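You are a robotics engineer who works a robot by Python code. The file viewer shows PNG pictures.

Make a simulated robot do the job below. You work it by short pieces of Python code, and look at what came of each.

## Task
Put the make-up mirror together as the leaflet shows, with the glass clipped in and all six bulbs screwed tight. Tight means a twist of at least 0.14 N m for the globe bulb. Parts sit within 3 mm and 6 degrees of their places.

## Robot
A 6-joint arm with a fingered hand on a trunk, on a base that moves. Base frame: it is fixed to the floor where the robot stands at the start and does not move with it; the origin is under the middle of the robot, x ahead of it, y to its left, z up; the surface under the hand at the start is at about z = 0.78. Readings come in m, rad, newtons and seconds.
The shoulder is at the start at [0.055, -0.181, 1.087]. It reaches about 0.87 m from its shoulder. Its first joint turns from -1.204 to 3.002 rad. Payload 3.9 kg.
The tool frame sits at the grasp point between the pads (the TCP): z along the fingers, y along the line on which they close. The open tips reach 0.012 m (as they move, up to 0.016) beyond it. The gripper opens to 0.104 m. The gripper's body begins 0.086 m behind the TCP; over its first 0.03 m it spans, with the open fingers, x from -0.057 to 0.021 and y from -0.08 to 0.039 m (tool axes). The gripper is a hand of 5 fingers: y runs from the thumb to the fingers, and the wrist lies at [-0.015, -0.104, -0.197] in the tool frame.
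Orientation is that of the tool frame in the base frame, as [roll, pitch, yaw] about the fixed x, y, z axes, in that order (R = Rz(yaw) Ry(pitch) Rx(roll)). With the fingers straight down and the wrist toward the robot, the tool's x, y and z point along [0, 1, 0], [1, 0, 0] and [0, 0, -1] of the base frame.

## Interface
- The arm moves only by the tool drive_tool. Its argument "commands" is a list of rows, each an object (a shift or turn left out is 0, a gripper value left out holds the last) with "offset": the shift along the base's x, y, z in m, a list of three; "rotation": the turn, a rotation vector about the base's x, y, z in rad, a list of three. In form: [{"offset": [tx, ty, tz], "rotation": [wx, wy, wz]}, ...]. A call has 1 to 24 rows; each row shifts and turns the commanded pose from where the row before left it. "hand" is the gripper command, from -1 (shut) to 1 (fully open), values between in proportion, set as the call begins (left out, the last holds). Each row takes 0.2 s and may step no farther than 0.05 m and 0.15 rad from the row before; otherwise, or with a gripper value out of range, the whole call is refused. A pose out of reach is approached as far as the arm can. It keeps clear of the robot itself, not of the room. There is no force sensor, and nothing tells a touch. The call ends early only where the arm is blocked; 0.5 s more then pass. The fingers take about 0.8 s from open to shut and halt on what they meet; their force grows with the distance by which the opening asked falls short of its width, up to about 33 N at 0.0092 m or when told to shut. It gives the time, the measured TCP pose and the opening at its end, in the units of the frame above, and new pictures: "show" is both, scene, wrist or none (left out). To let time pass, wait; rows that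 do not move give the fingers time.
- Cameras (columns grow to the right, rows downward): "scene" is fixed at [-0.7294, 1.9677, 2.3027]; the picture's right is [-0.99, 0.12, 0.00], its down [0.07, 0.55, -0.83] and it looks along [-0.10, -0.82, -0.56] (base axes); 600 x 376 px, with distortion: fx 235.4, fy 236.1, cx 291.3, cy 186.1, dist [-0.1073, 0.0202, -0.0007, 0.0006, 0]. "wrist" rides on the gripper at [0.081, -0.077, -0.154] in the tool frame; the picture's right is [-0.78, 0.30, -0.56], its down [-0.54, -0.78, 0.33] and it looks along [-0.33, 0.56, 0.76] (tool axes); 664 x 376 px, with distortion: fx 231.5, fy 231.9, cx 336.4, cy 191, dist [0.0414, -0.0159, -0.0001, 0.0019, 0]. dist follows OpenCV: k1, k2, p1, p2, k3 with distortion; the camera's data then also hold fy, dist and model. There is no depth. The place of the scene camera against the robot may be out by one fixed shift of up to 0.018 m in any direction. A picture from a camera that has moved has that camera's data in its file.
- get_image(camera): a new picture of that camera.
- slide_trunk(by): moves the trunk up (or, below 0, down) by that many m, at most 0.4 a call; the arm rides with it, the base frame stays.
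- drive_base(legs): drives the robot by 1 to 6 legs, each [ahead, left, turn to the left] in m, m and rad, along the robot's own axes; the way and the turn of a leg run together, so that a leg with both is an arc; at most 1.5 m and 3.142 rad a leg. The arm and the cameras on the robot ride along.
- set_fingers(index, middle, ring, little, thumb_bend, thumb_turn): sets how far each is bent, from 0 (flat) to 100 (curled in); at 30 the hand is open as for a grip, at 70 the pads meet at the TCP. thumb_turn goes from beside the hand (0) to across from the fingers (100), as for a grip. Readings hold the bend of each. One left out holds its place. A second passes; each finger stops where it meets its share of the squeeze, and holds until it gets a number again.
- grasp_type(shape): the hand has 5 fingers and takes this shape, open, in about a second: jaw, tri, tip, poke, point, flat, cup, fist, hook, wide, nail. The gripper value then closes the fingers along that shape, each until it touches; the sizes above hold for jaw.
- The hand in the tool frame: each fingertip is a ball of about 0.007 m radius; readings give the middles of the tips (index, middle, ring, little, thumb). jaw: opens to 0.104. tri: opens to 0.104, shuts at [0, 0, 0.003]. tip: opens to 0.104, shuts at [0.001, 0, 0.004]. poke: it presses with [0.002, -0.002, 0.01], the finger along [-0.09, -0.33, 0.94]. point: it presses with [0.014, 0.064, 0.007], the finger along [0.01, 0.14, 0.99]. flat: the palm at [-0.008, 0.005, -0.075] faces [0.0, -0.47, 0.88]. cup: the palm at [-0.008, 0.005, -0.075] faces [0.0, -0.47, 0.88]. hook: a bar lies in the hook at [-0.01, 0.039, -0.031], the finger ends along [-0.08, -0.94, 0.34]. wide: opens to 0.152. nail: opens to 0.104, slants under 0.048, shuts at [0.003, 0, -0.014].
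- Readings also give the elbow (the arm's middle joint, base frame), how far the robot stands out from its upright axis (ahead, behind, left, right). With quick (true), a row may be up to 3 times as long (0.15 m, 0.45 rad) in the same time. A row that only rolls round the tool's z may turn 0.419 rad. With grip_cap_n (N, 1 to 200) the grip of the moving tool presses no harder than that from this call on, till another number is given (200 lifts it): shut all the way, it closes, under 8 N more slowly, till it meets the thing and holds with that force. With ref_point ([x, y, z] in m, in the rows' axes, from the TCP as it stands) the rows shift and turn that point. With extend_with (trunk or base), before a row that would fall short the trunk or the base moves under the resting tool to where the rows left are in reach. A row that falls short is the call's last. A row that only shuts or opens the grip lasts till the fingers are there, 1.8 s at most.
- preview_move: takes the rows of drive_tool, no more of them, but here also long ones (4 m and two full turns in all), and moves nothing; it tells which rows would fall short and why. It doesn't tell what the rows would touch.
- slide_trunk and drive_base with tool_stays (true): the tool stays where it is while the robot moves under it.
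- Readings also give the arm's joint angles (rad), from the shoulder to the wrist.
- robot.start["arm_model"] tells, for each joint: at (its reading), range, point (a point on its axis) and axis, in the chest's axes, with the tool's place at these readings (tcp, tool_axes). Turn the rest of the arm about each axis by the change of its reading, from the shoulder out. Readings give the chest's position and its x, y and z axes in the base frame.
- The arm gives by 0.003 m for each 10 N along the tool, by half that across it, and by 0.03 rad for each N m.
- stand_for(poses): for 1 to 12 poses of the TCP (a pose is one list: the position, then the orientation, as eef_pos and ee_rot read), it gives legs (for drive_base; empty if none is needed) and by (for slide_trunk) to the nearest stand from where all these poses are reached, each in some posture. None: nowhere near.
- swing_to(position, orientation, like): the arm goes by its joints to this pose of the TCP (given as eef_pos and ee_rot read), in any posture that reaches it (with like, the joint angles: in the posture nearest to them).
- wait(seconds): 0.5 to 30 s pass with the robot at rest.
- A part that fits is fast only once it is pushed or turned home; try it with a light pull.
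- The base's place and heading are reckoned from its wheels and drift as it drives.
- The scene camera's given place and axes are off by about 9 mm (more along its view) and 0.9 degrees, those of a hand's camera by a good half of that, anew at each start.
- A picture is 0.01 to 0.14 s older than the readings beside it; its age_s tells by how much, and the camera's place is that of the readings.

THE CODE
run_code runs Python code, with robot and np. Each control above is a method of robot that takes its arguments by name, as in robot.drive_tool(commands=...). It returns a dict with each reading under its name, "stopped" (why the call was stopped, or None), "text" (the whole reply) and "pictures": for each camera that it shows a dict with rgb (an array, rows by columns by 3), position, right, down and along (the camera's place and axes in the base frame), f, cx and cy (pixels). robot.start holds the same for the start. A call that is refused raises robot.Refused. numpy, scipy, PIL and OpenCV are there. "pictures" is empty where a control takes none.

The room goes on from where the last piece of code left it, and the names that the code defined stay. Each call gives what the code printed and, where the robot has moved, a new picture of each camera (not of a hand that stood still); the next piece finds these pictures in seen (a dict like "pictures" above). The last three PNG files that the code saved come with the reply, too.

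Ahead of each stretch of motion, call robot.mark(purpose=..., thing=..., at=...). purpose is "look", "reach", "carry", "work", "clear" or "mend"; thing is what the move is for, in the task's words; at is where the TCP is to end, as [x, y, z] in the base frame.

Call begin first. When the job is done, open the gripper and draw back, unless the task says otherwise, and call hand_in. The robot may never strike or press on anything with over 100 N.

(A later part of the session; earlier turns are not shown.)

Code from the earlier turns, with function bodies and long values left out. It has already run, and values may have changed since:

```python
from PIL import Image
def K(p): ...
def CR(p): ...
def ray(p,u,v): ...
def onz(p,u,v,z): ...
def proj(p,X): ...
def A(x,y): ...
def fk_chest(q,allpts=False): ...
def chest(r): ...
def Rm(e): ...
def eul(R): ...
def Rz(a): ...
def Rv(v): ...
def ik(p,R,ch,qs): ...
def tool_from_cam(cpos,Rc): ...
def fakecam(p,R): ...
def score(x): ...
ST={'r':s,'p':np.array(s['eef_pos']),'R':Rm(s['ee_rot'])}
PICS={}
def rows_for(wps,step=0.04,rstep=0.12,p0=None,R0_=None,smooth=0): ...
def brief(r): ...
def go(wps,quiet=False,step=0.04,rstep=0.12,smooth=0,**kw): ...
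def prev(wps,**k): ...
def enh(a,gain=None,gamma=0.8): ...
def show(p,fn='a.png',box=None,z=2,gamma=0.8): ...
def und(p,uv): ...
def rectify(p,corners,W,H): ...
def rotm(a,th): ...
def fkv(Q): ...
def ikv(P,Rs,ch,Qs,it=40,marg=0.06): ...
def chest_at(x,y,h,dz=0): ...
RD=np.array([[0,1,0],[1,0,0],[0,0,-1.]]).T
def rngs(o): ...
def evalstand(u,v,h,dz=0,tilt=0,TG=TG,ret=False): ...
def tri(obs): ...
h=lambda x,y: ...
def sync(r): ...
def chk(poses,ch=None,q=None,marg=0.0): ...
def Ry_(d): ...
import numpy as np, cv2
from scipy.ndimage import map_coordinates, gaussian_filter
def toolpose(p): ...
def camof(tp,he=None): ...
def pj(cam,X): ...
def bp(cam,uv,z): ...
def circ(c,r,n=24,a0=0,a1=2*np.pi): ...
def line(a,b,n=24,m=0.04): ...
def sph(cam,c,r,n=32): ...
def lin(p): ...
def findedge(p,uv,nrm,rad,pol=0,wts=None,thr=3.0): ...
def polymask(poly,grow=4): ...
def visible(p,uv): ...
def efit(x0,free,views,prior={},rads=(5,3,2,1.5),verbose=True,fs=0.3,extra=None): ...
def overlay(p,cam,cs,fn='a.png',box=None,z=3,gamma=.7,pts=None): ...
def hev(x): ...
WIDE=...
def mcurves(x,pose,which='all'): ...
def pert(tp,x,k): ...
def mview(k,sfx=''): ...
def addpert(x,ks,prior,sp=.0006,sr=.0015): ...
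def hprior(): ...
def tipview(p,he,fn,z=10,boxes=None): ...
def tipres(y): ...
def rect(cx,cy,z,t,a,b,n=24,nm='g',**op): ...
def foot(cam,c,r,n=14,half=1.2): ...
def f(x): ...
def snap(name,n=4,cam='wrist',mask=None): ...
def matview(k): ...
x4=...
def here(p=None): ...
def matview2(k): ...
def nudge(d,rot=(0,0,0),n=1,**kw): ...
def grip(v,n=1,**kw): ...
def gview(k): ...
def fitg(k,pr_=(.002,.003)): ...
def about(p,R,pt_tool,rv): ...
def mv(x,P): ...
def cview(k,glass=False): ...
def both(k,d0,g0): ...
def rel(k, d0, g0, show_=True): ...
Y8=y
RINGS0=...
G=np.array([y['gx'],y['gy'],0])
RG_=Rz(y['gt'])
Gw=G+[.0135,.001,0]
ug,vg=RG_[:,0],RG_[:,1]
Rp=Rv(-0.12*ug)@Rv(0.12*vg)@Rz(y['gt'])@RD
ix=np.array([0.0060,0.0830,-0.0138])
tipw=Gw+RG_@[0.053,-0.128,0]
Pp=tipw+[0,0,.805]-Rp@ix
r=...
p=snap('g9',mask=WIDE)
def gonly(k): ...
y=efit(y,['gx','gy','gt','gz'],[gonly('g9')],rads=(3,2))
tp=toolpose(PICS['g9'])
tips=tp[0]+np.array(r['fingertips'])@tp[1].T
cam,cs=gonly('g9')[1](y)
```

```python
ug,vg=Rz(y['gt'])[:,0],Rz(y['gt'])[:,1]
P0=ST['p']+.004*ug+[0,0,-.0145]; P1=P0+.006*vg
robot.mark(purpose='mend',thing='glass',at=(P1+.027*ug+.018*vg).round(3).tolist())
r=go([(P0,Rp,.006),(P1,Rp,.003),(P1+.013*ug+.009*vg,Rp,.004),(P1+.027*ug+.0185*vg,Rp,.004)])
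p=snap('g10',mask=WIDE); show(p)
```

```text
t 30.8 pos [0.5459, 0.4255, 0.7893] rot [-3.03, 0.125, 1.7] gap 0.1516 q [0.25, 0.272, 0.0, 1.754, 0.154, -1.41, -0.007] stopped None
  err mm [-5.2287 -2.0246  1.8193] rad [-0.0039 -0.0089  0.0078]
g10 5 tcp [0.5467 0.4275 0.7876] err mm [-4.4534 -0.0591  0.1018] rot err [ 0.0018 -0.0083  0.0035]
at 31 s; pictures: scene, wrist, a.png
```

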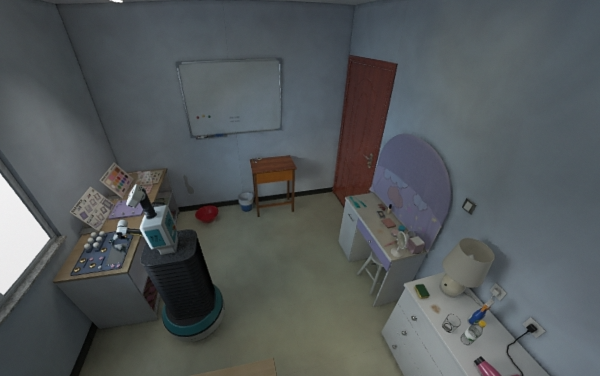

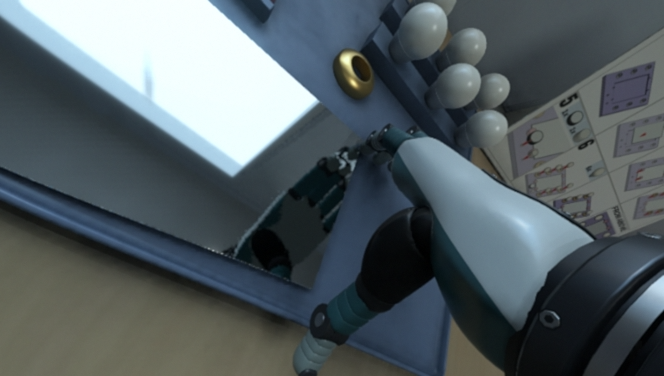

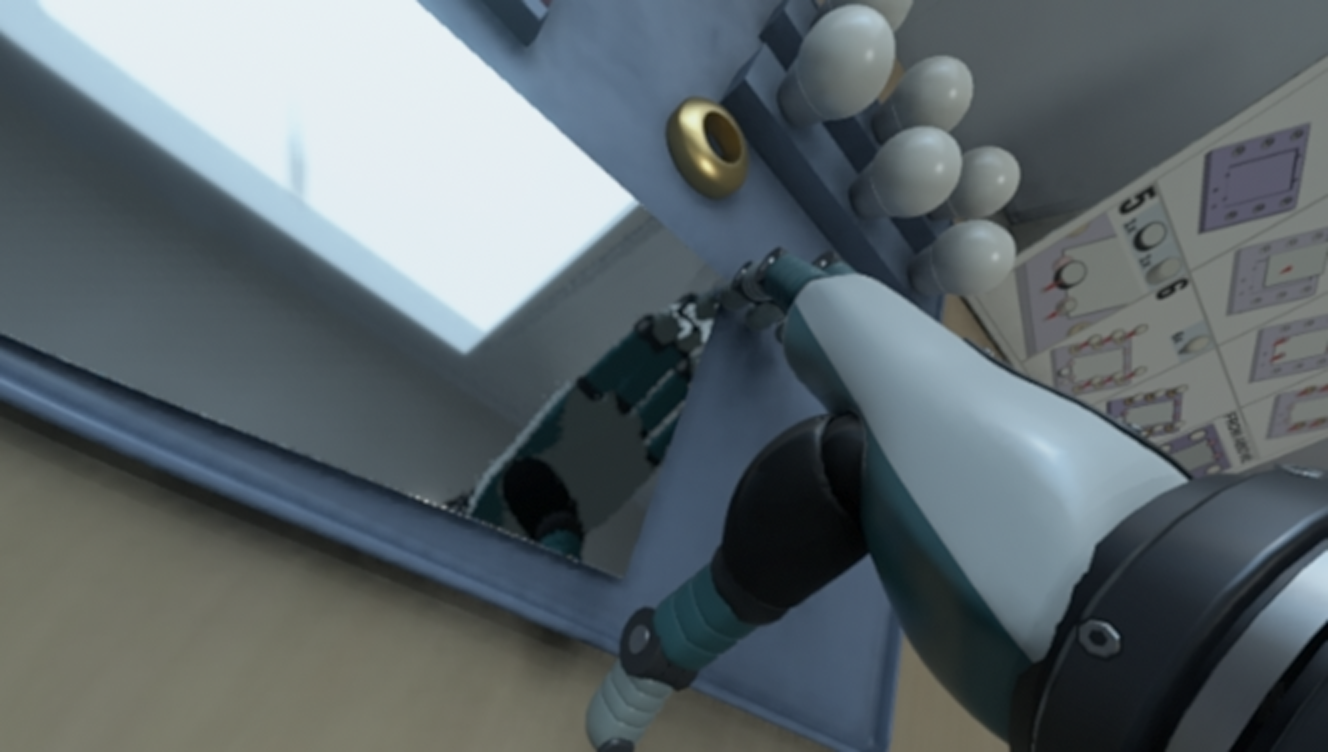

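```python
p=PICS['g10']; cam=camof(toolpose(p))
C=bp(cam,[h(621,577),h(720,272),h(0,334),h(415,0)],.7878); print(C)
gt=np.arctan2(*(C[2]-C[0])[[0,1]]*[-1,1]); c=C[0]+Rz(gt)@[.07,.1148,0]; print(gt,c)
y=efit(dict(x4,gx=c[0],gy=c[1],gt=gt,gz=.7878),['gx','gy','gt'],[gonly('g10')],rads=(4,3,2))
rim=bp(cam,[h(0,400),h(300,520),h(560,630),h(800,722)],.7865); print((rim-[y['gx'],y['gy'],0])@Rz(y['gt']))
cam,cs=gonly('g10')[1](y); overlay(p,cam,cs,box=(0,100,440,376),z=3,gamma=.55)
Y10=y
```

```text
[[0.4986 0.4239 0.7878]
 [0.6347 0.4549 0.7878]
 [0.4679 0.5753 0.7878]
 [0.6053 0.5966 0.7878]]
0.20007215850782167 [0.5444 0.5503 0.7878]
n 99 med|r| 0.272 rms 0.575
  gx=544.60(0.11) gy=548.78(0.12) gt=194.66(2.02)
[[-0.081   0.0341  0.7865]
 [-0.0836 -0.0212  0.7865]
 [-0.0899 -0.0994  0.7865]
 [-0.0952 -0.2249  0.7865]]
at 31 s; pictures: a.png
```

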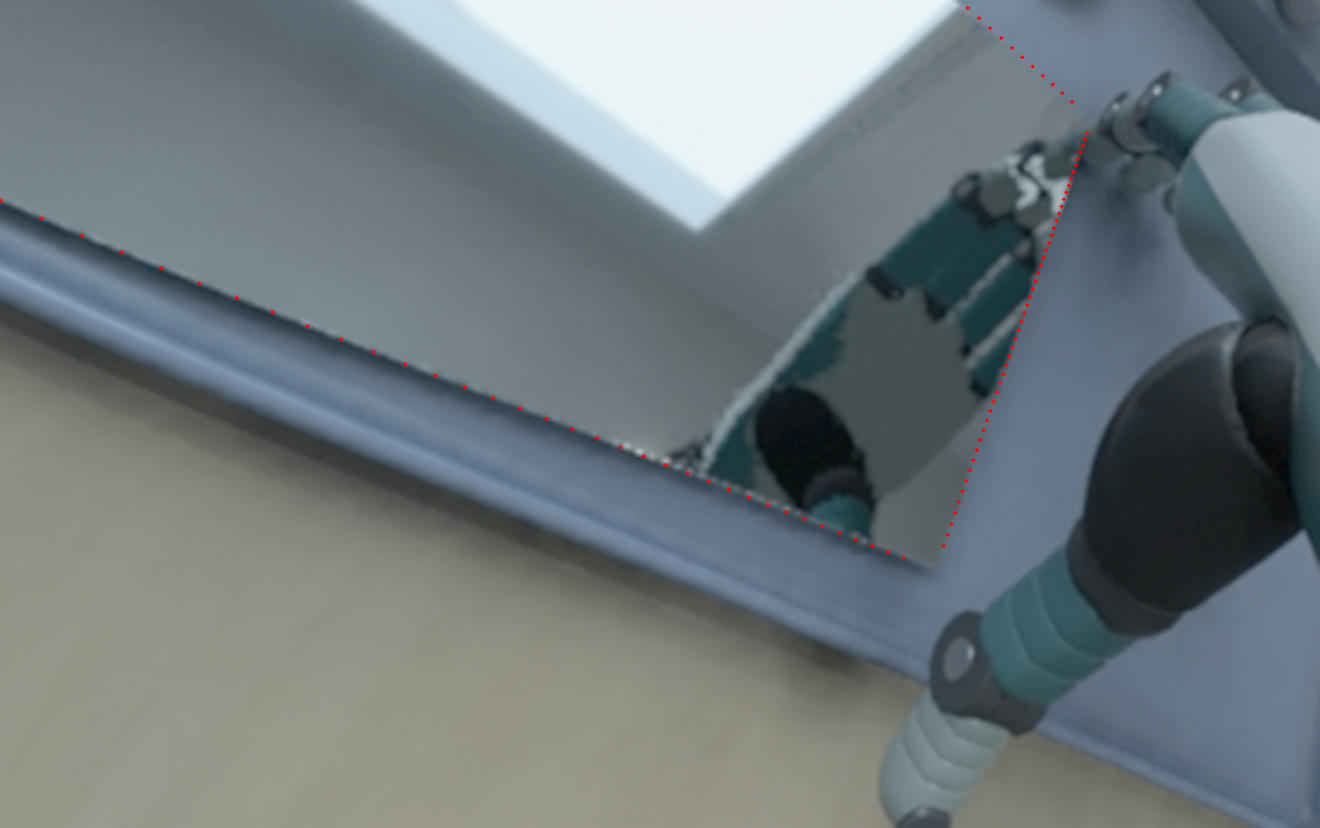

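```python
tp=toolpose(p); tips=tp[0]+np.array(ST['r']['fingertips'])@tp[1].T; print((tips-[y['gx'],y['gy'],0])@Rz(y['gt']))
ug,vg=Rz(y['gt'])[:,0],Rz(y['gt'])[:,1]
r=go([(ST['p']+.011*ug+.0115*vg+[0,0,-.0007],Rp,.003)])
p=snap('g11',mask=WIDE)
cam=camof(toolpose(p))
y=efit(dict(y,gx=y['gx']+.004,gy=y['gy']+.008,gt=y['gt']+.045),['gx','gy','gt'],[gonly('g11')],rads=(7,4,3,2))
cam,cs=gonly('g11')[1](y); overlay(p,cam,cs,box=(0,100,440,376),z=3,gamma=.55)
def uprof(p,cam,y,v0,v1,us,z=.7868):
    R=Rz(y['gt']); c=np.array([y['gx'],y['gy'],0]); prof=0
    for t in np.linspace(v0,v1,10):
        uv=pj(cam,c+np.c_[us,0*us+t,0*us+z]@R.T); prof=prof+np.stack([map_coordinates(p['rgb'][...,k],[uv[:,1],uv[:,0]],order=1) for k in range(3)],1)/10
    print('; '.join(f'{a*1000:.0f} {b[2]:.0f}' for a,b in zip(us,prof)))
uprof(p,cam,y,0,.006,np.arange(-.098,-.066,.001))
```

```text
[[ 0.0625 -0.1184  0.7915]
 [ 0.0614 -0.1368  0.792 ]
 [ 0.0612 -0.1503  0.7986]
 [ 0.0571 -0.1669  0.8208]
 [-0.1022 -0.111   0.8117]]
t 32.5 pos [0.5547, 0.438, 0.788] rot [-3.034, 0.124, 1.695] gap 0.1515 q [0.281, 0.227, 0.0, 1.719, 0.113, -1.408, -0.023] stopped None
  err mm [-4.9964 -2.9352  1.2193] rad [-0.0025 -0.0127  0.0033]
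g11 5 tcp [0.5555 0.4392 0.7872] err mm [-4.1899 -1.7675  0.4632] rot err [ 0.0016 -0.0117  0.0025]
n 103 med|r| 0.237 rms 0.572
  gx=547.60(0.12) gy=555.70(0.10) gt=236.95(2.03)
-98 79; -97 76; -96 72; -95 68; -94 61; -93 54; -92 48; -91 42; -90 31; -89 25; -88 28; -87 61; -86 105; -85 129; -84 126; -83 99; -82 100; -81 110; -80 117; -79 110; -78 102; -77 98; -76 95; -75 93; -74 88; -73 77; -72 57; -71 39; -70 68; -69 106; -68 100; -67 100
at 32 s; pictures: scene, wrist, a.png
```

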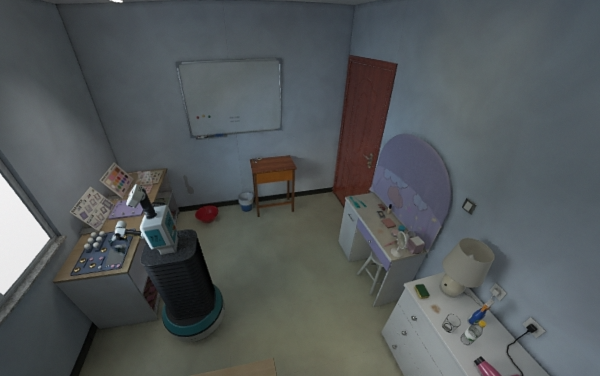

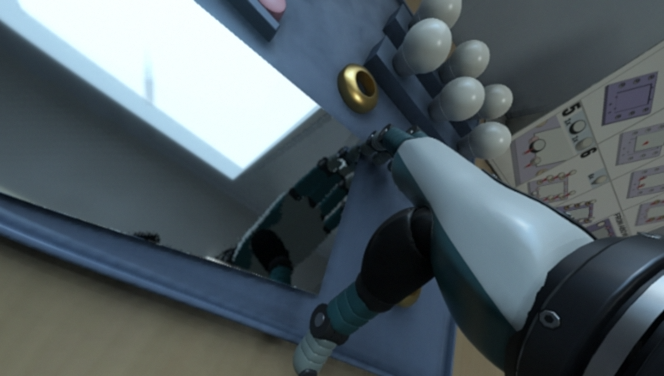

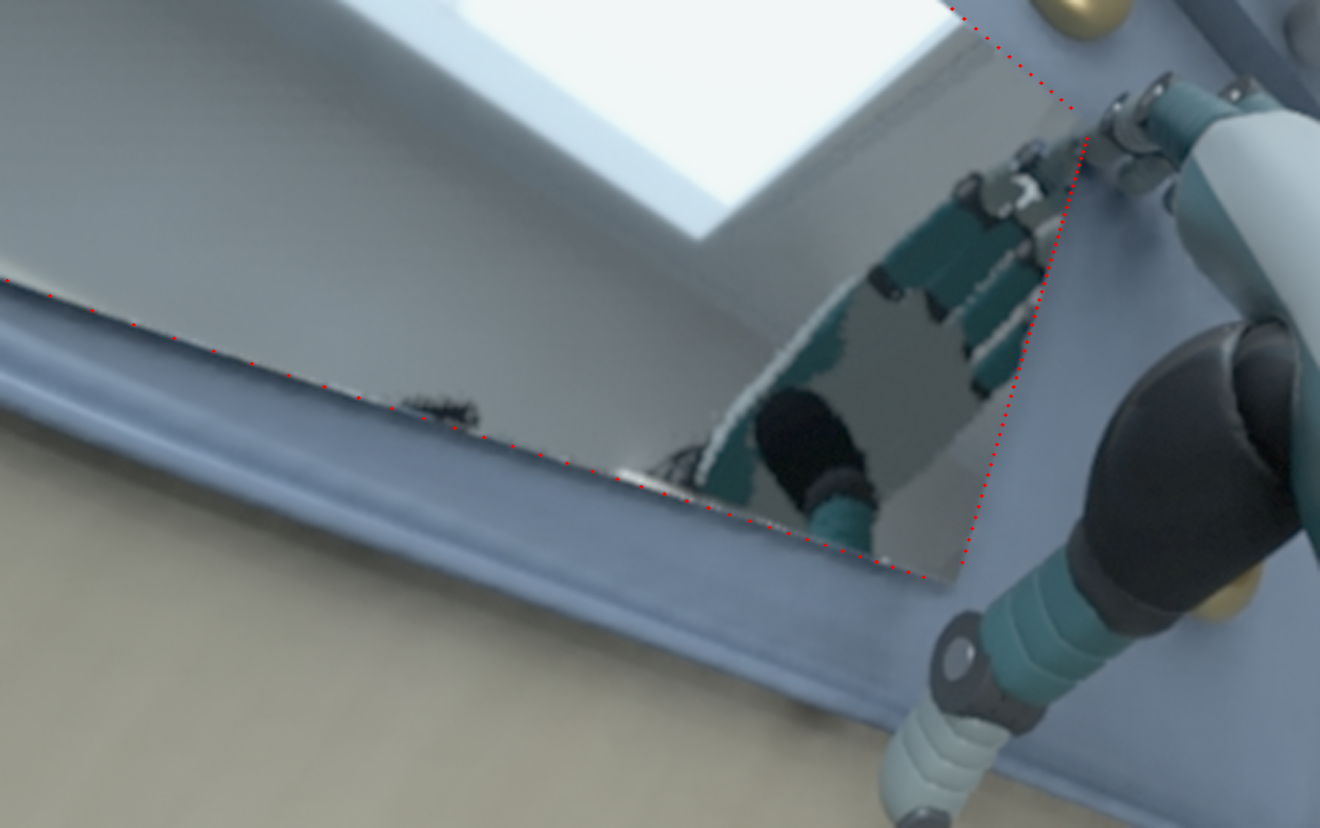

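```python
Y11=y
G=np.array([y['gx'],y['gy'],0]); RG_=Rz(y['gt'])
show(p,'a.png',box=(220,0,320,60),z=12,gamma=.55)
print((bp(cam,[(268,41)],.7825)-G)@RG_)
c8=camof(pert(toolpose(PICS['g8']),Y8,'g8'))
for z in (.7825,): print('g8 mat frame foot', bp(c8,[(1047/3-.3,424/3-.3),(803/3-.3,230/3-.3)],z))
c1=camof(pert(toolpose(PICS['g1']),x4,'g1'))
print('g1 foot',bp(c1,[(680/3-.3,419/3-.3),(468/3-.3,290/3-.3)],.7825))
for z in (.788,.790,.792): print(z,bp(c8,[(1064/3-.3,407/3-.3),(817/3-.3,198/3-.3)],z),bp(c1,[(684/3-.3,404/3-.3),(470/3-.3,272/3-.3)],z))
```

```text
[[ 0.0912 -0.0049  0.7825]]
g8 mat frame foot [[0.6249 0.5713 0.7825]
 [0.6123 0.6607 0.7825]]
g1 foot [[0.6255 0.5727 0.7825]
 [0.6112 0.6624 0.7825]]
0.788 [[0.6303 0.5709 0.788 ]
 [0.6196 0.6632 0.788 ]] [[0.6298 0.5751 0.788 ]
 [0.6153 0.665  0.788 ]]
0.79 [[0.6278 0.5714 0.79  ]
 [0.6174 0.6625 0.79  ]] [[0.6286 0.5746 0.79  ]
 [0.6142 0.6639 0.79  ]]
0.792 [[0.6254 0.572  0.792 ]
 [0.6151 0.6617 0.792 ]] [[0.6274 0.5741 0.792 ]
 [0.6131 0.6629 0.792 ]]
at 32 s; pictures: a.png
```

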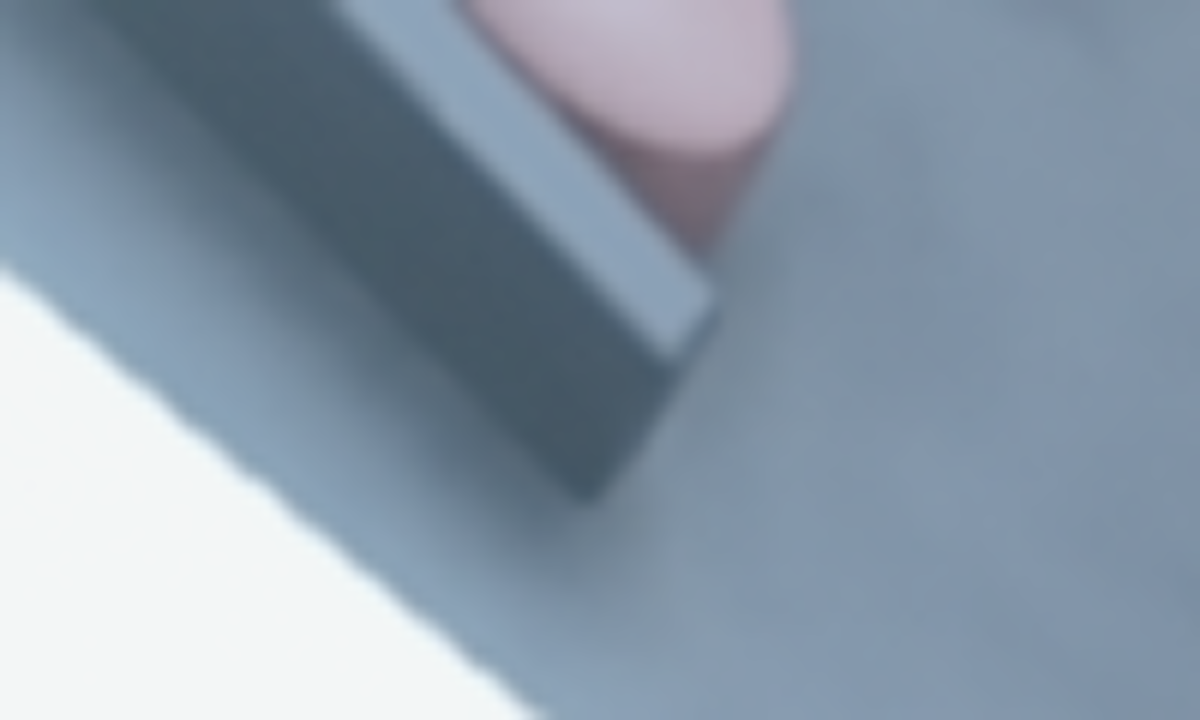

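```python
here(PICS['g11'])
ug,vg=RG_[:,0],RG_[:,1]
Rg=Rv(-0.006*vg)@Rz(y['gt'])@RD; gc=G+0.001*vg+0.0012*ug
robot.mark(purpose='reach',thing='glass',at=(gc+[0,0,.778]).round(3).tolist())
r=go([(ST['p']-.004*vg+[0,0,.008],ST['R'],.005),(ST['p']+[0,.01,.035],ST['R']),(gc+[0,-.01,.82],Rg),(gc+[0,0,.795],Rg,.012)],hand=0.895); print(r['fingertips'])
p=snap('g12',mask=WIDE)
def gfit(k,y0,fn='a.png'):
    def f(x): 
        g=rect(x['gx'],x['gy'],x['gz'],x['gt'],.07,.1148,60); return camof(pert(toolpose(PICS[k]),x,k),hev(x)),[g[0],g[1][:3]+(dict(w=.7,pol=-1),),g[2],g[3]]
    y=efit(dict(y0),['gx','gy','gt'],[(PICS[k],f)],rads=(7,4,2)); y=efit(y,['gx','gy','gt','gz'],[(PICS[k],f)],rads=(3,2))
    tp=toolpose(PICS[k]); tips=tp[0]+np.array(PICS[k]['r']['fingertips'])@tp[1].T; print((tips-[y['gx'],y['gy'],y['gz']])@Rz(y['gt']))
    cam,cs=f(y); overlay(PICS[k],cam,cs+[('t',)+sph(cam,a,.007,20) for a in tips],fn,box=(40,40,460,376),z=3,gamma=.6); return y
y=gfit('g12',Y11)
```

```text
t 34.9 pos [0.5474, 0.5574, 0.7943] rot [-3.14, 0.009, 1.808] gap 0.1441 q [0.248, -0.044, 0.0, 1.815, 0.026, -1.37, -0.127] stopped None
  err mm [-1.1282  0.4413 -0.7   ] rad [-0.0105  0.0053  0.0002]
[[0.0062, 0.0788, -0.01], [-0.0111, 0.0787, -0.0094], [-0.027, 0.0799, -0.0141], [-0.0452, 0.0746, -0.0343], [0.0002, -0.0803, -0.0107]]
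g12 5 tcp [0.5482 0.5598 0.7949] err mm [-0.3347  2.883  -0.1363] rot err [-0.0062  0.0067  0.001 ]
n 172 med|r| 0.153 rms 0.265
  gx=547.99(0.07) gy=556.44(0.05) gt=240.32(0.87)
n 172 med|r| 0.135 rms 0.254
  gx=547.94(0.07) gy=556.42(0.05) gt=240.19(0.83) gz=787.98(0.09)
[[ 0.0799  0.0093  0.0167]
 [ 0.0797 -0.008   0.0162]
 [ 0.0809 -0.0239  0.0209]
 [ 0.0756 -0.0419  0.0412]
 [-0.0792  0.0037  0.0177]]
at 35 s; pictures: scene, wrist, a.png
```

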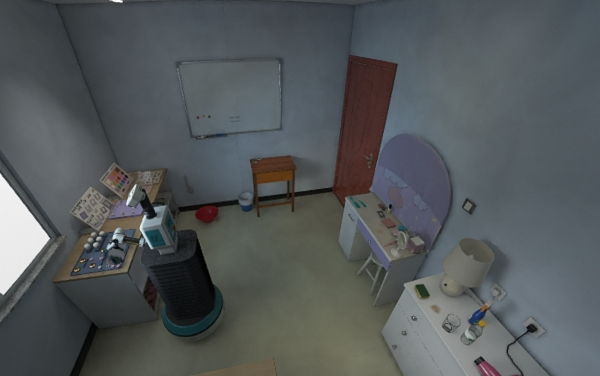

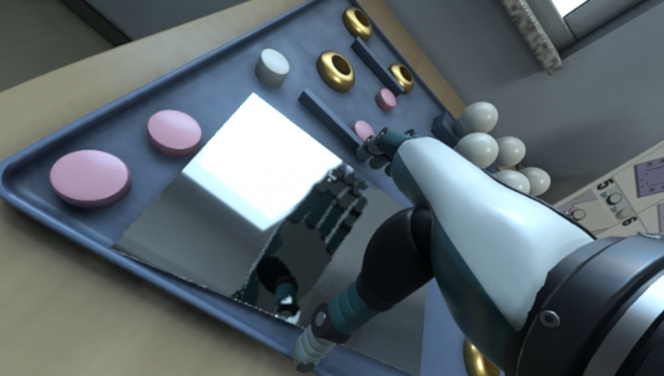

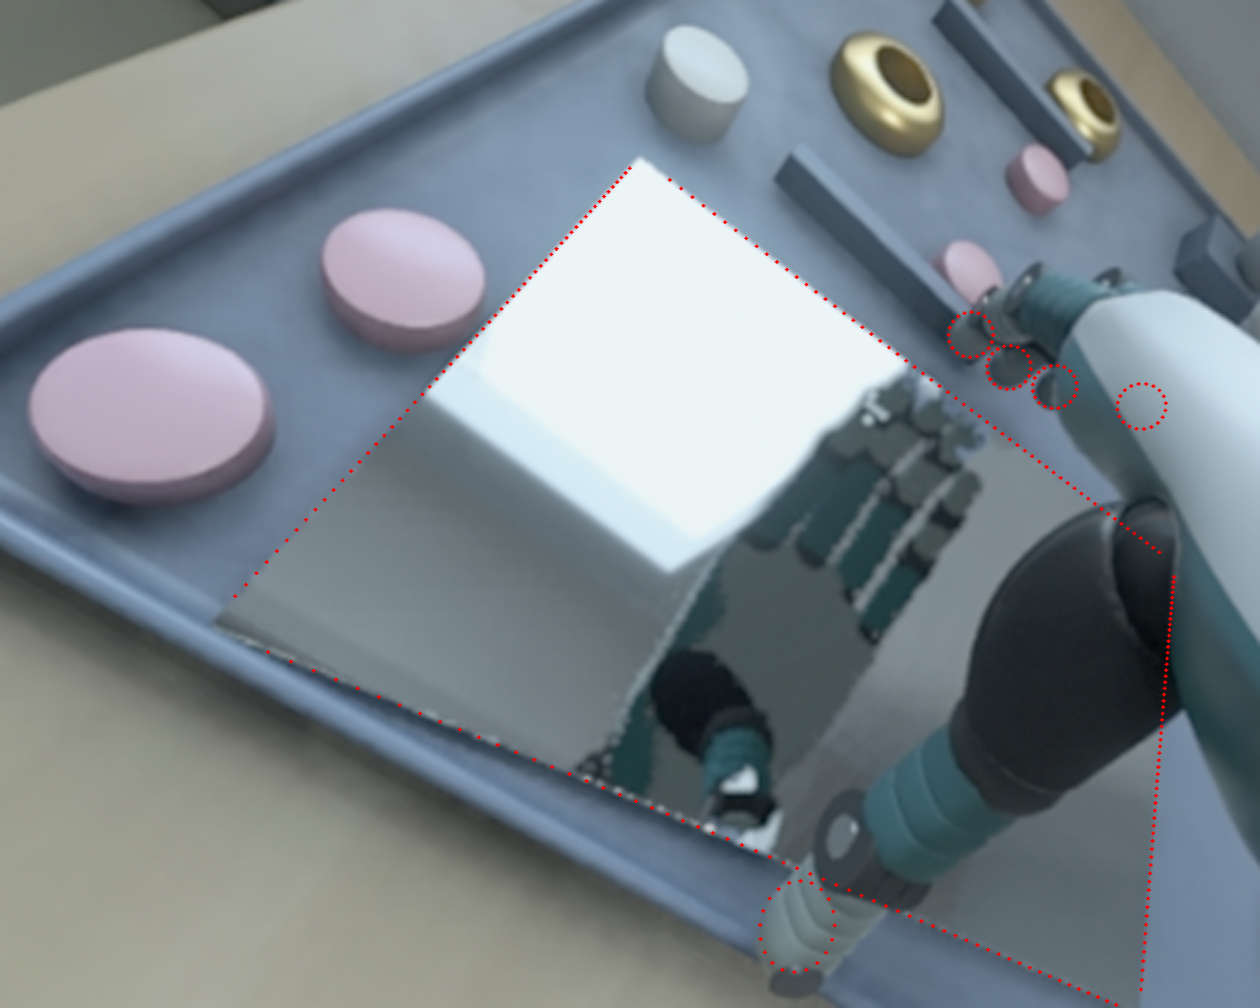

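```python
ug,vg=Rz(y['gt'])[:,0],Rz(y['gt'])[:,1]
nudge(.0008*ug-.002*vg+[0,0,-.0165],rot=-0.008*vg+[0,0,.002],n=4)
p=snap('g13',mask=WIDE); y=gfit('g13',y)
```

```text
t 36.3 pos [0.5497, 0.5545, 0.7829] rot [-3.14, 0.009, 1.816] gap 0.1442 q [0.246, -0.03, 0.0, 1.778, 0.044, -1.333, -0.131] stopped None
g13 5 tcp [0.5518 0.5583 0.7826] err mm [2.0063 3.069  4.1236] rot err [-0.0077  0.0156  0.0071]
n 155 med|r| 0.283 rms 0.502
  gx=547.62(0.07) gy=556.17(0.05) gt=242.56(1.04)
n 158 med|r| 0.132 rms 0.276
  gx=547.67(0.07) gy=556.33(0.06) gt=241.58(0.94) gz=787.28(0.09)
[[ 0.0833  0.0075  0.0051]
 [ 0.0832 -0.0098  0.0045]
 [ 0.0845 -0.0257  0.0093]
 [ 0.0794 -0.0438  0.0296]
 [-0.0756  0.0005  0.0075]]
at 36 s; pictures: scene, wrist, a.png
```

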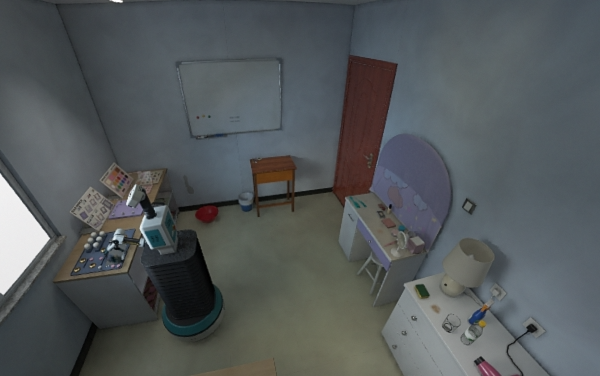

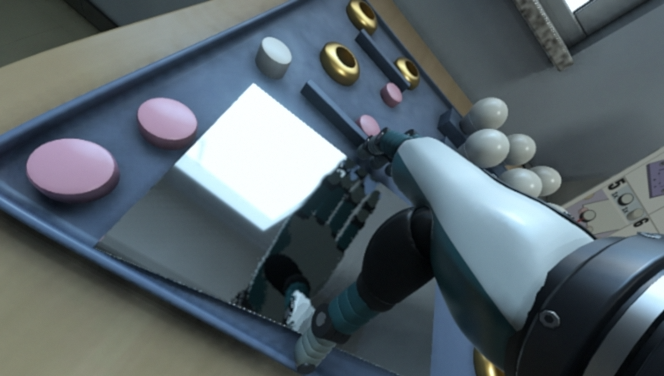

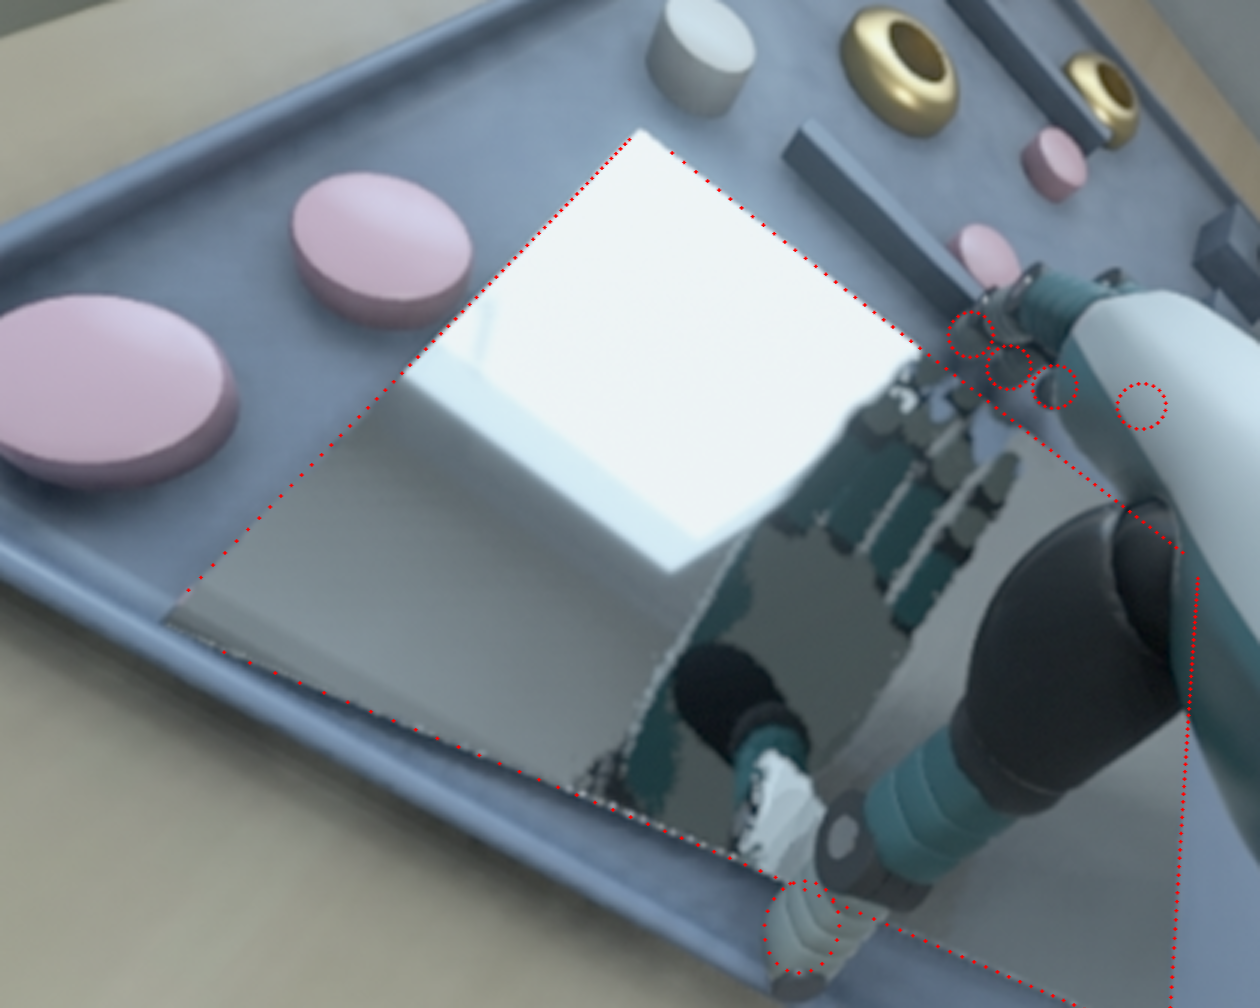

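```python
Y13=y
camT=camof((np.zeros(3),np.eye(3)))
def bpx(uv,xp):
    a=bp(camT,uv,0.0); d=a-camT[0]; return camT[0]+d*((xp-camT[0][0])/d[:,0])[:,None]
ims=[]
for k in('m1','g4','g13'):
    p=PICS[k]; t=np.array(p['r']['fingertips'])[4]; print(k,t)
    u=pj(camT,t)[0].round().astype(int); b=(u[0]-25,min(u[1]-45,376-75),u[0]+35,min(u[1]-45,376-75)+75)
    gy,gz=np.meshgrid(np.arange(-.012,.0121,.004),np.arange(-.012,.0121,.004)); X=t+np.c_[0*gy.ravel(),gy.ravel(),gz.ravel()]
    ims.append(overlay(p,camT,[('g',X,X)],None,box=b,z=10,gamma=.55))
Image.fromarray(np.hstack(ims)).save('a.png')
# rim height: left rim seen from three heights
def lprof(k,cam,z):
    R=Rz(.1143); c=np.array([.5384,.5375,0]); vs=np.arange(.185,.23,.001); prof=0
    for t in np.linspace(.02,.08,20):
        uv=pj(cam,c+np.c_[0*vs+t,vs,0*vs+z]@R.T); prof=prof+np.stack([map_coordinates(PICS[k]['rgb'][...,j],[uv[:,1],uv[:,0]],order=1) for j in range(3)],1)/20
    d=prof[:,2]-prof[:,0]; i=np.argmin(np.gradient(d)); print(k,((cam[0]-c)@R).round(3),'outer',vs[i].round(4),' '.join(f'{b[2]:.0f}' for b in prof))
for k in('mat1','g1','g2'): lprof(k,camof(pert(toolpose(PICS[k]),x4,k)),.7875)
```

```text
m1 [-0.0002 -0.0586  0.002 ]
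g4 [-0.0001 -0.0731 -0.0067]
g13 [-0.0001 -0.0801 -0.0119]
mat1 [0.074 0.104 1.242] outer 0.185 69 70 71 72 74 75 75 76 77 78 78 78 78 78 78 78 77 77 77 78 78 78 78 75 69 60 55 55 55 56 56 56 56 56 56 56 56 56 56 57 57 57 57 57 57 57
g1 [-0.098 -0.025  1.094] outer 0.185 114 114 115 116 117 118 118 119 119 119 119 119 119 118 119 119 119 119 116 101 67 44 43 44 44 44 44 44 44 44 44 44 41 41 42 39 39 39 36 36 36 33 33 33 30 30
g2 [-0.076  0.083  0.955] outer 0.203 135 136 136 136 137 138 139 140 140 139 140 140 139 138 138 138 138 138 137 124 89 56 56 56 56 56 56 56 56 52 52 49 45 41 41 38 34 34 31 28 24 24 21 18 18 15
at 36 s; pictures: a.png
```

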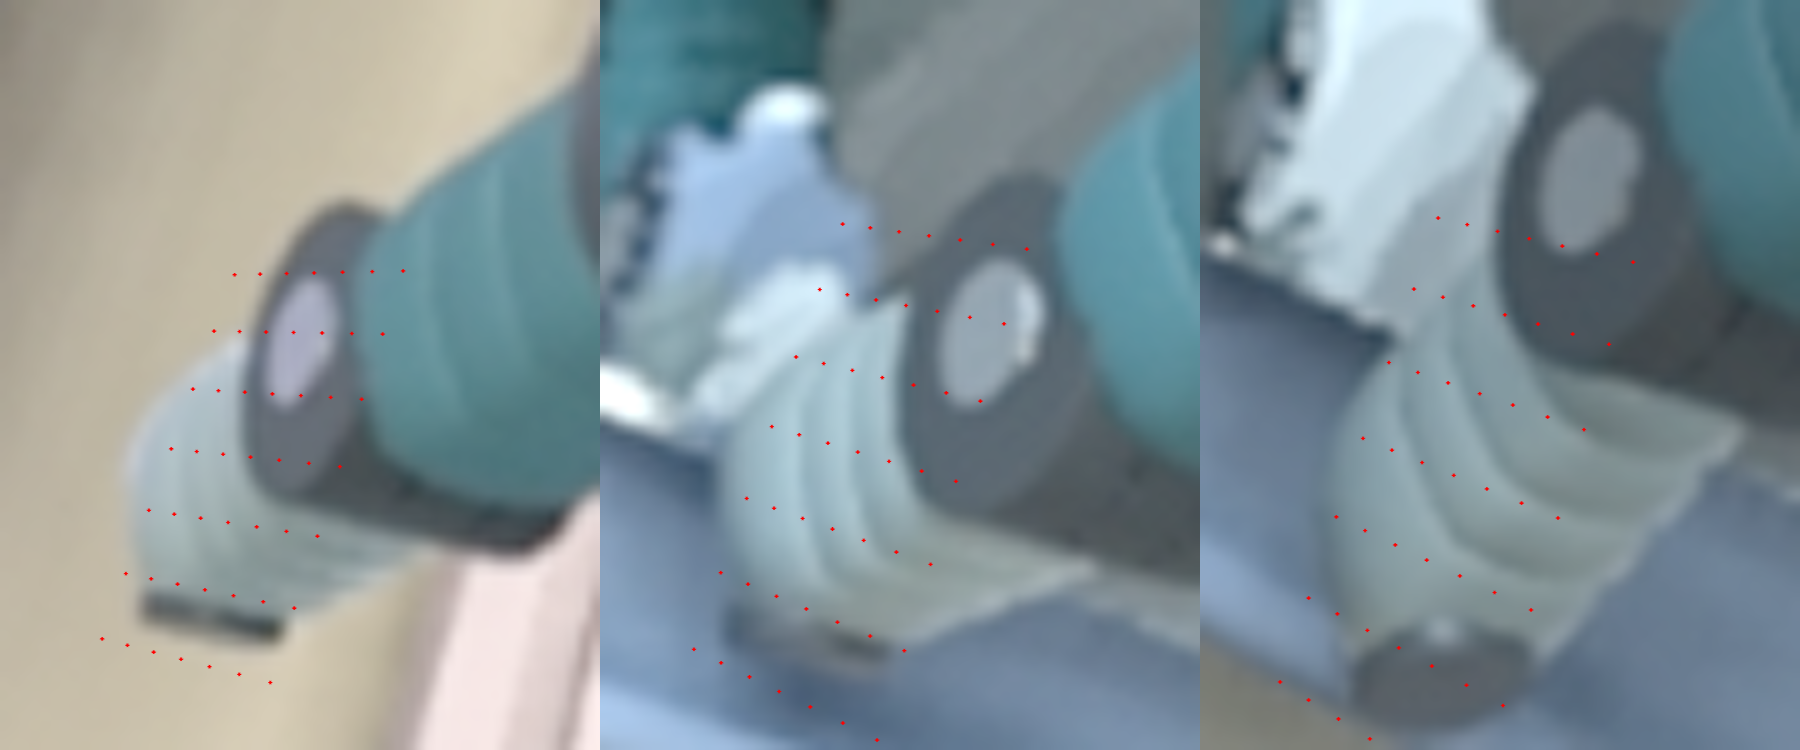

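```python
def lprof(k,cam,z,off=np.zeros(3)):
    R=Rz(.1143); c=np.array([.5384,.5375,0]); vs=np.arange(.20,.245,.0005); prof=0
    for t in np.linspace(.02,.08,20):
        uv=pj(cam,c+np.c_[0*vs+t,vs,0*vs+z]@R.T); prof=prof+np.stack([map_coordinates(PICS[k]['rgb'][...,j],[uv[:,1],uv[:,0]],order=1) for j in range(3)],1)/20
    d=prof[:,2]-prof[:,0]; i=np.argmin(np.gradient(d)); cc=(cam[0]-c)@R; print(k,cc.round(3),'outer',vs[i].round(4),'slope',((vs[i]-cc[1])/(cc[2]-z)).round(2),' '.join(f'{b[2]:.0f}' for b in prof[::2]))
for k in('mat1','g1','g2'): lprof(k,camof(pert(toolpose(PICS[k]),x4,k)),.7875)
c1=camof(pert(toolpose(PICS['g1']),x4,'g1'))
show(PICS['g12'],'a.png',box=(0,130,140,270),z=8,gamma=.55)
show(PICS['g1'],'b.png',box=(310,300,400,376),z=10,gamma=.55)
```

```text
mat1 [0.074 0.104 1.242] outer 0.218 slope 0.25 78 77 77 77 78 78 78 78 75 69 60 55 55 55 56 56 56 56 56 56 56 56 56 56 57 57 57 57 57 57 57 56 57 57 57 57 57 57 57 57 57 57 57 57 57
g1 [-0.098 -0.025  1.094] outer 0.202 slope 0.74 119 119 119 116 101 67 44 43 44 44 44 44 44 44 44 44 44 41 41 42 39 39 39 36 36 36 33 33 33 30 30 30 27 26 27 24 24 24 21 21 21 18 18 18 16
g2 [-0.076  0.083  0.955] outer 0.2035 slope 0.72 138 138 138 137 124 89 56 56 56 56 56 56 56 56 52 52 49 45 41 41 38 34 34 31 28 24 24 21 18 18 15 15 11 8 8 6 6 5 5 4 3 3 2 2 2
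at 36 s; pictures: a.png, b.png
```

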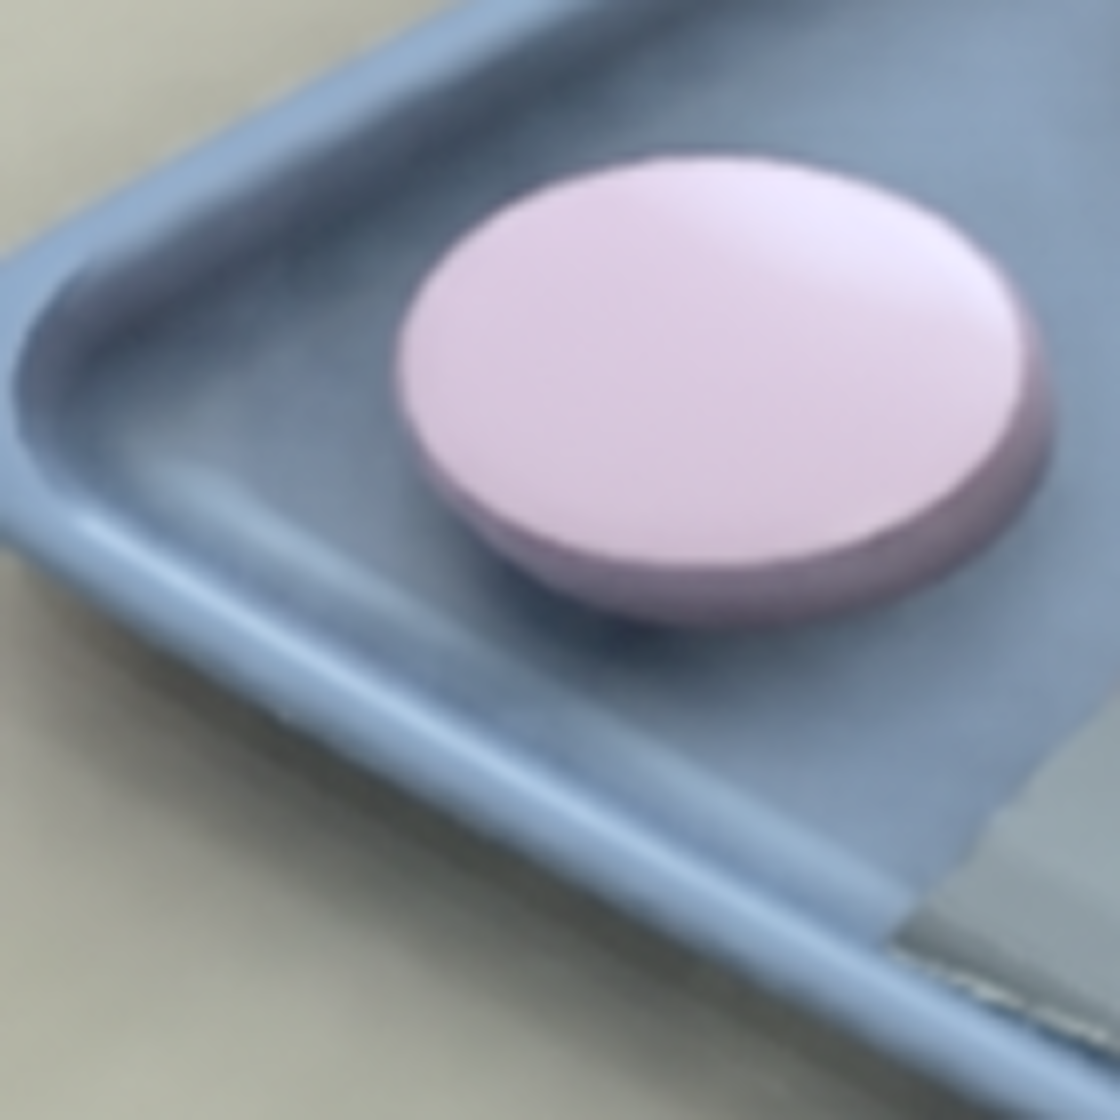

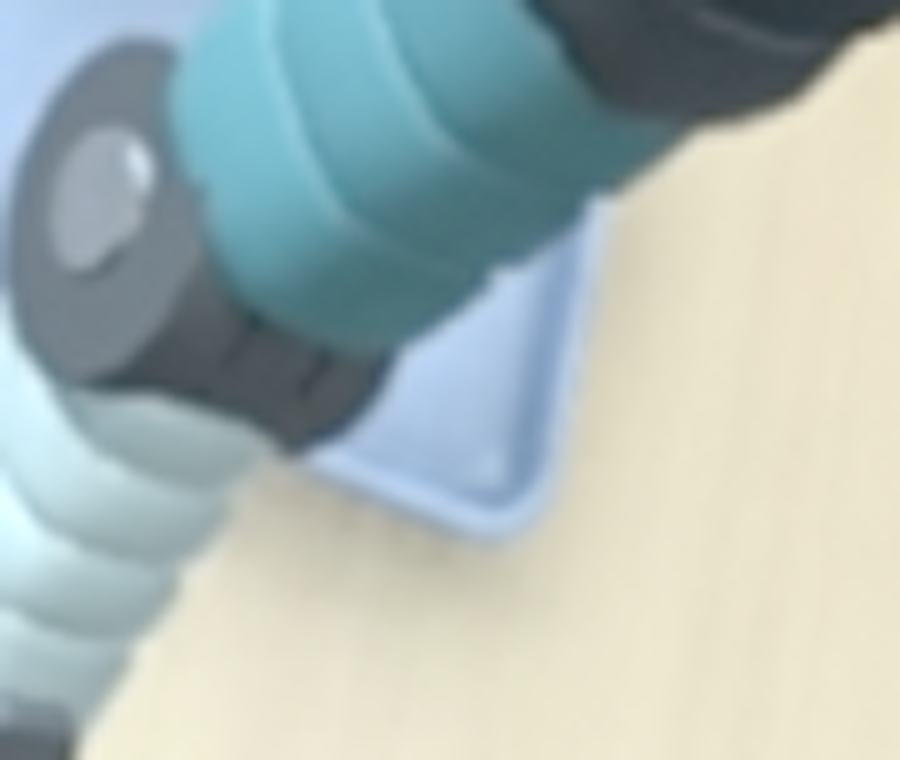

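```python
def lprof(k,cam,z):
    R=Rz(.1143); c=np.array([.5384,.5375,0]); vs=np.arange(.165,.20,.0005); prof=0
    for t in np.linspace(.02,.08,20):
        uv=pj(cam,c+np.c_[0*vs+t,vs,0*vs+z]@R.T); prof=prof+np.stack([map_coordinates(PICS[k]['rgb'][...,j],[uv[:,1],uv[:,0]],order=1) for j in range(3)],1)/20
    d=prof[:,2]-prof[:,0]; i=np.argmin(np.gradient(d)); cc=(cam[0]-c)@R; print(k,cc.round(3),'outer',vs[i].round(4),'slope',((vs[i]-cc[1])/(cc[2]-z)).round(2),' '.join(f'{b[2]:.0f}' for b in prof[::2]))
for k in('mat1','g1','g2'): lprof(k,camof(pert(toolpose(PICS[k]),x4,k)),.7875)
```

```text
mat1 [0.074 0.104 1.242] outer 0.1795 slope 0.17 85 83 81 79 76 73 67 59 51 46 51 68 86 91 85 77 71 68 68 68 69 70 71 72 74 75 75 76 77 78 78 78 78 78 78
g1 [-0.098 -0.025  1.094] outer 0.182 slope 0.68 116 113 110 107 101 93 84 75 66 57 53 55 62 76 102 126 132 125 119 115 114 114 115 116 117 118 118 119 119 119 119 119 119 118 119
g2 [-0.076  0.083  0.955] outer 0.1815 slope 0.59 122 119 116 114 108 97 87 77 67 56 50 53 61 82 116 145 141 134 135 134 135 136 136 136 137 138 139 140 140 139 140 140 139 138 138
at 36 s; pictures: none, as the robot has not moved
```

```python
robot.mark(purpose='mend',thing='glass',at=[0.560,0.510,0.778])
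P=ST['p'].copy()
r=go([(P+[0,0,.017],ST['R'],.009),(P+[0,0,.017]-.049*vg+.0005*ug,ST['R'],.025)])
p=snap('g14',mask=WIDE); y=gfit('g14',Y13)
```

```text
t 37.5 pos [0.5614, 0.5058, 0.7965] rot [3.134, 0.004, 1.82] gap 0.1442 q [0.257, 0.14, 0.0, 1.796, 0.204, -1.347, -0.093] stopped None
  err mm [-0.5231 -1.932   1.    ] rad [-0.0054  0.0052  0.0102]
g14 5 tcp [0.5611 0.5081 0.796 ] err mm [-0.8659  0.3625  0.491 ] rot err [-0.0003  0.005   0.0078]
n 164 med|r| 0.181 rms 0.334
  gx=547.15(0.06) gy=555.12(0.05) gt=240.32(0.98)
n 161 med|r| 0.114 rms 0.246
  gx=547.22(0.06) gy=555.36(0.07) gt=240.36(0.84) gz=786.89(0.10)
[[ 0.0809 -0.0425  0.0198]
 [ 0.0809 -0.0598  0.0192]
 [ 0.0821 -0.0757  0.0239]
 [ 0.0768 -0.094   0.044 ]
 [-0.0774 -0.0499  0.0196]]
at 38 s; pictures: scene, wrist, a.png
```

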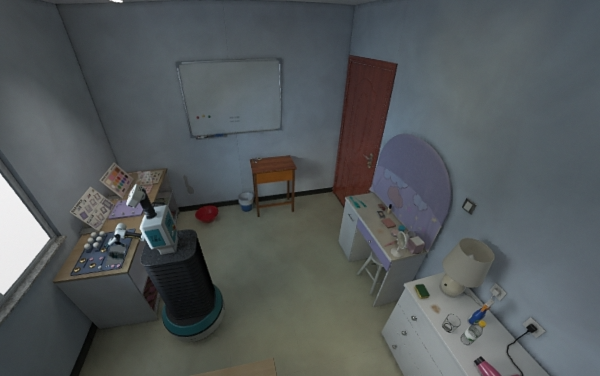

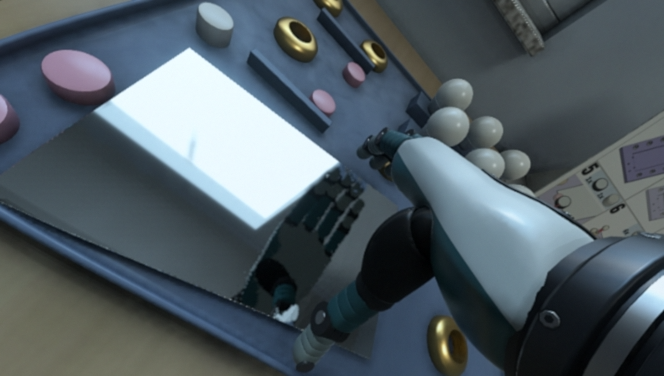

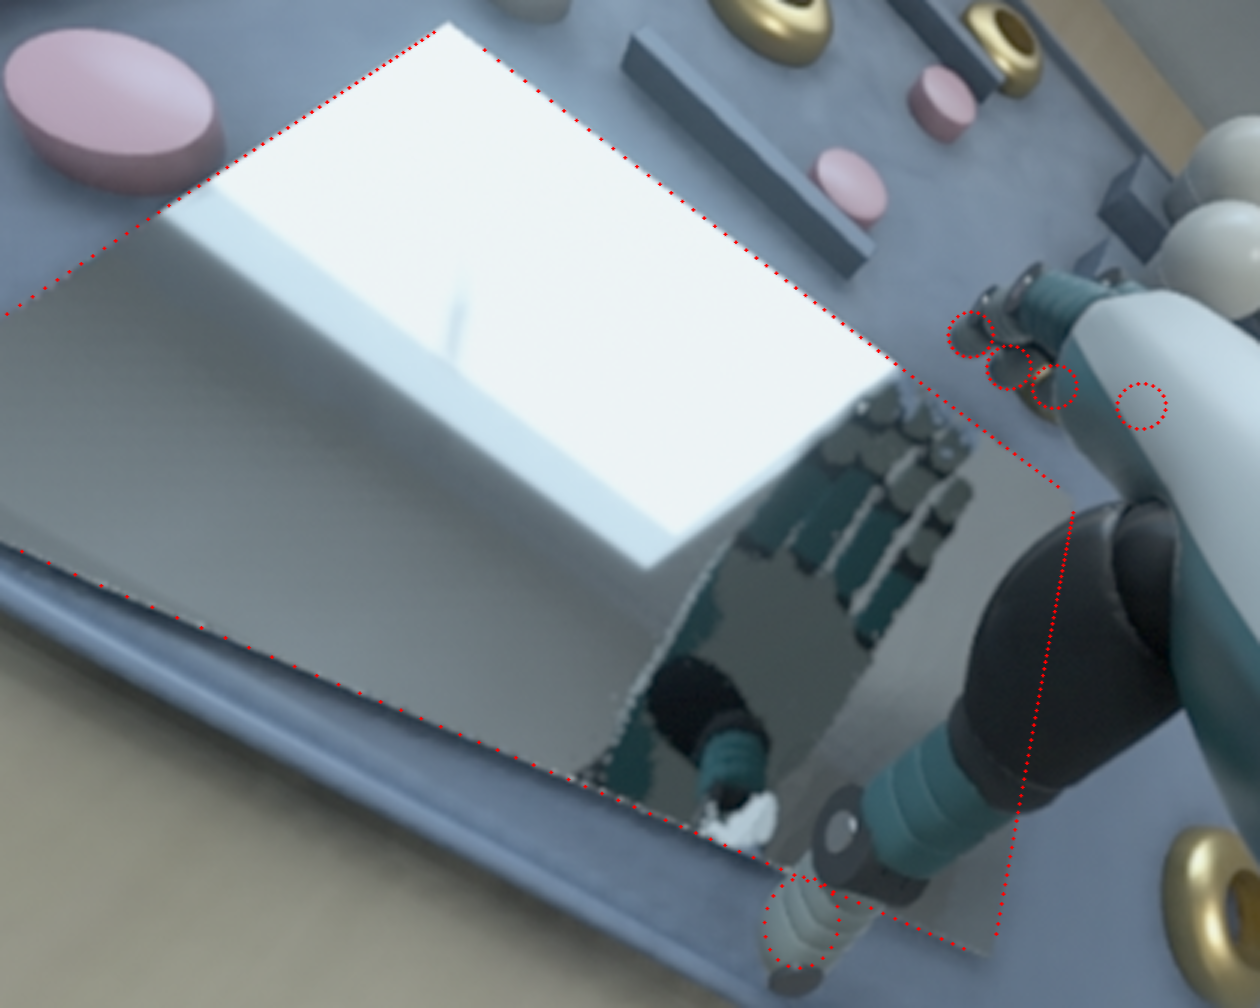

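```python
nudge(.0005*ug+[0,0,-.0192],n=4)
p=snap('g15',mask=WIDE); y=gfit('g15',y)
```

```text
t 38.8 pos [0.5617, 0.508, 0.7791] rot [3.128, 0.01, 1.816] gap 0.1447 q [0.244, 0.129, 0.0, 1.749, 0.194, -1.285, -0.105] stopped None
g15 5 tcp [0.5633 0.5093 0.778 ] err mm [0.9364 1.4445 1.7211] rot err [-0.0043 -0.0002  0.0058]
n 161 med|r| 0.213 rms 0.415
  gx=548.42(0.06) gy=554.78(0.04) gt=239.44(0.86)
n 162 med|r| 0.104 rms 0.235
  gx=548.45(0.05) gy=555.06(0.06) gt=239.34(0.73) gz=786.42(0.08)
[[ 0.0822 -0.0413  0.0026]
 [ 0.0832 -0.0588  0.0028]
 [ 0.0835 -0.0745  0.0069]
 [ 0.078  -0.0926  0.0271]
 [-0.0772 -0.0483  0.0028]]
at 39 s; pictures: scene, wrist, a.png
```

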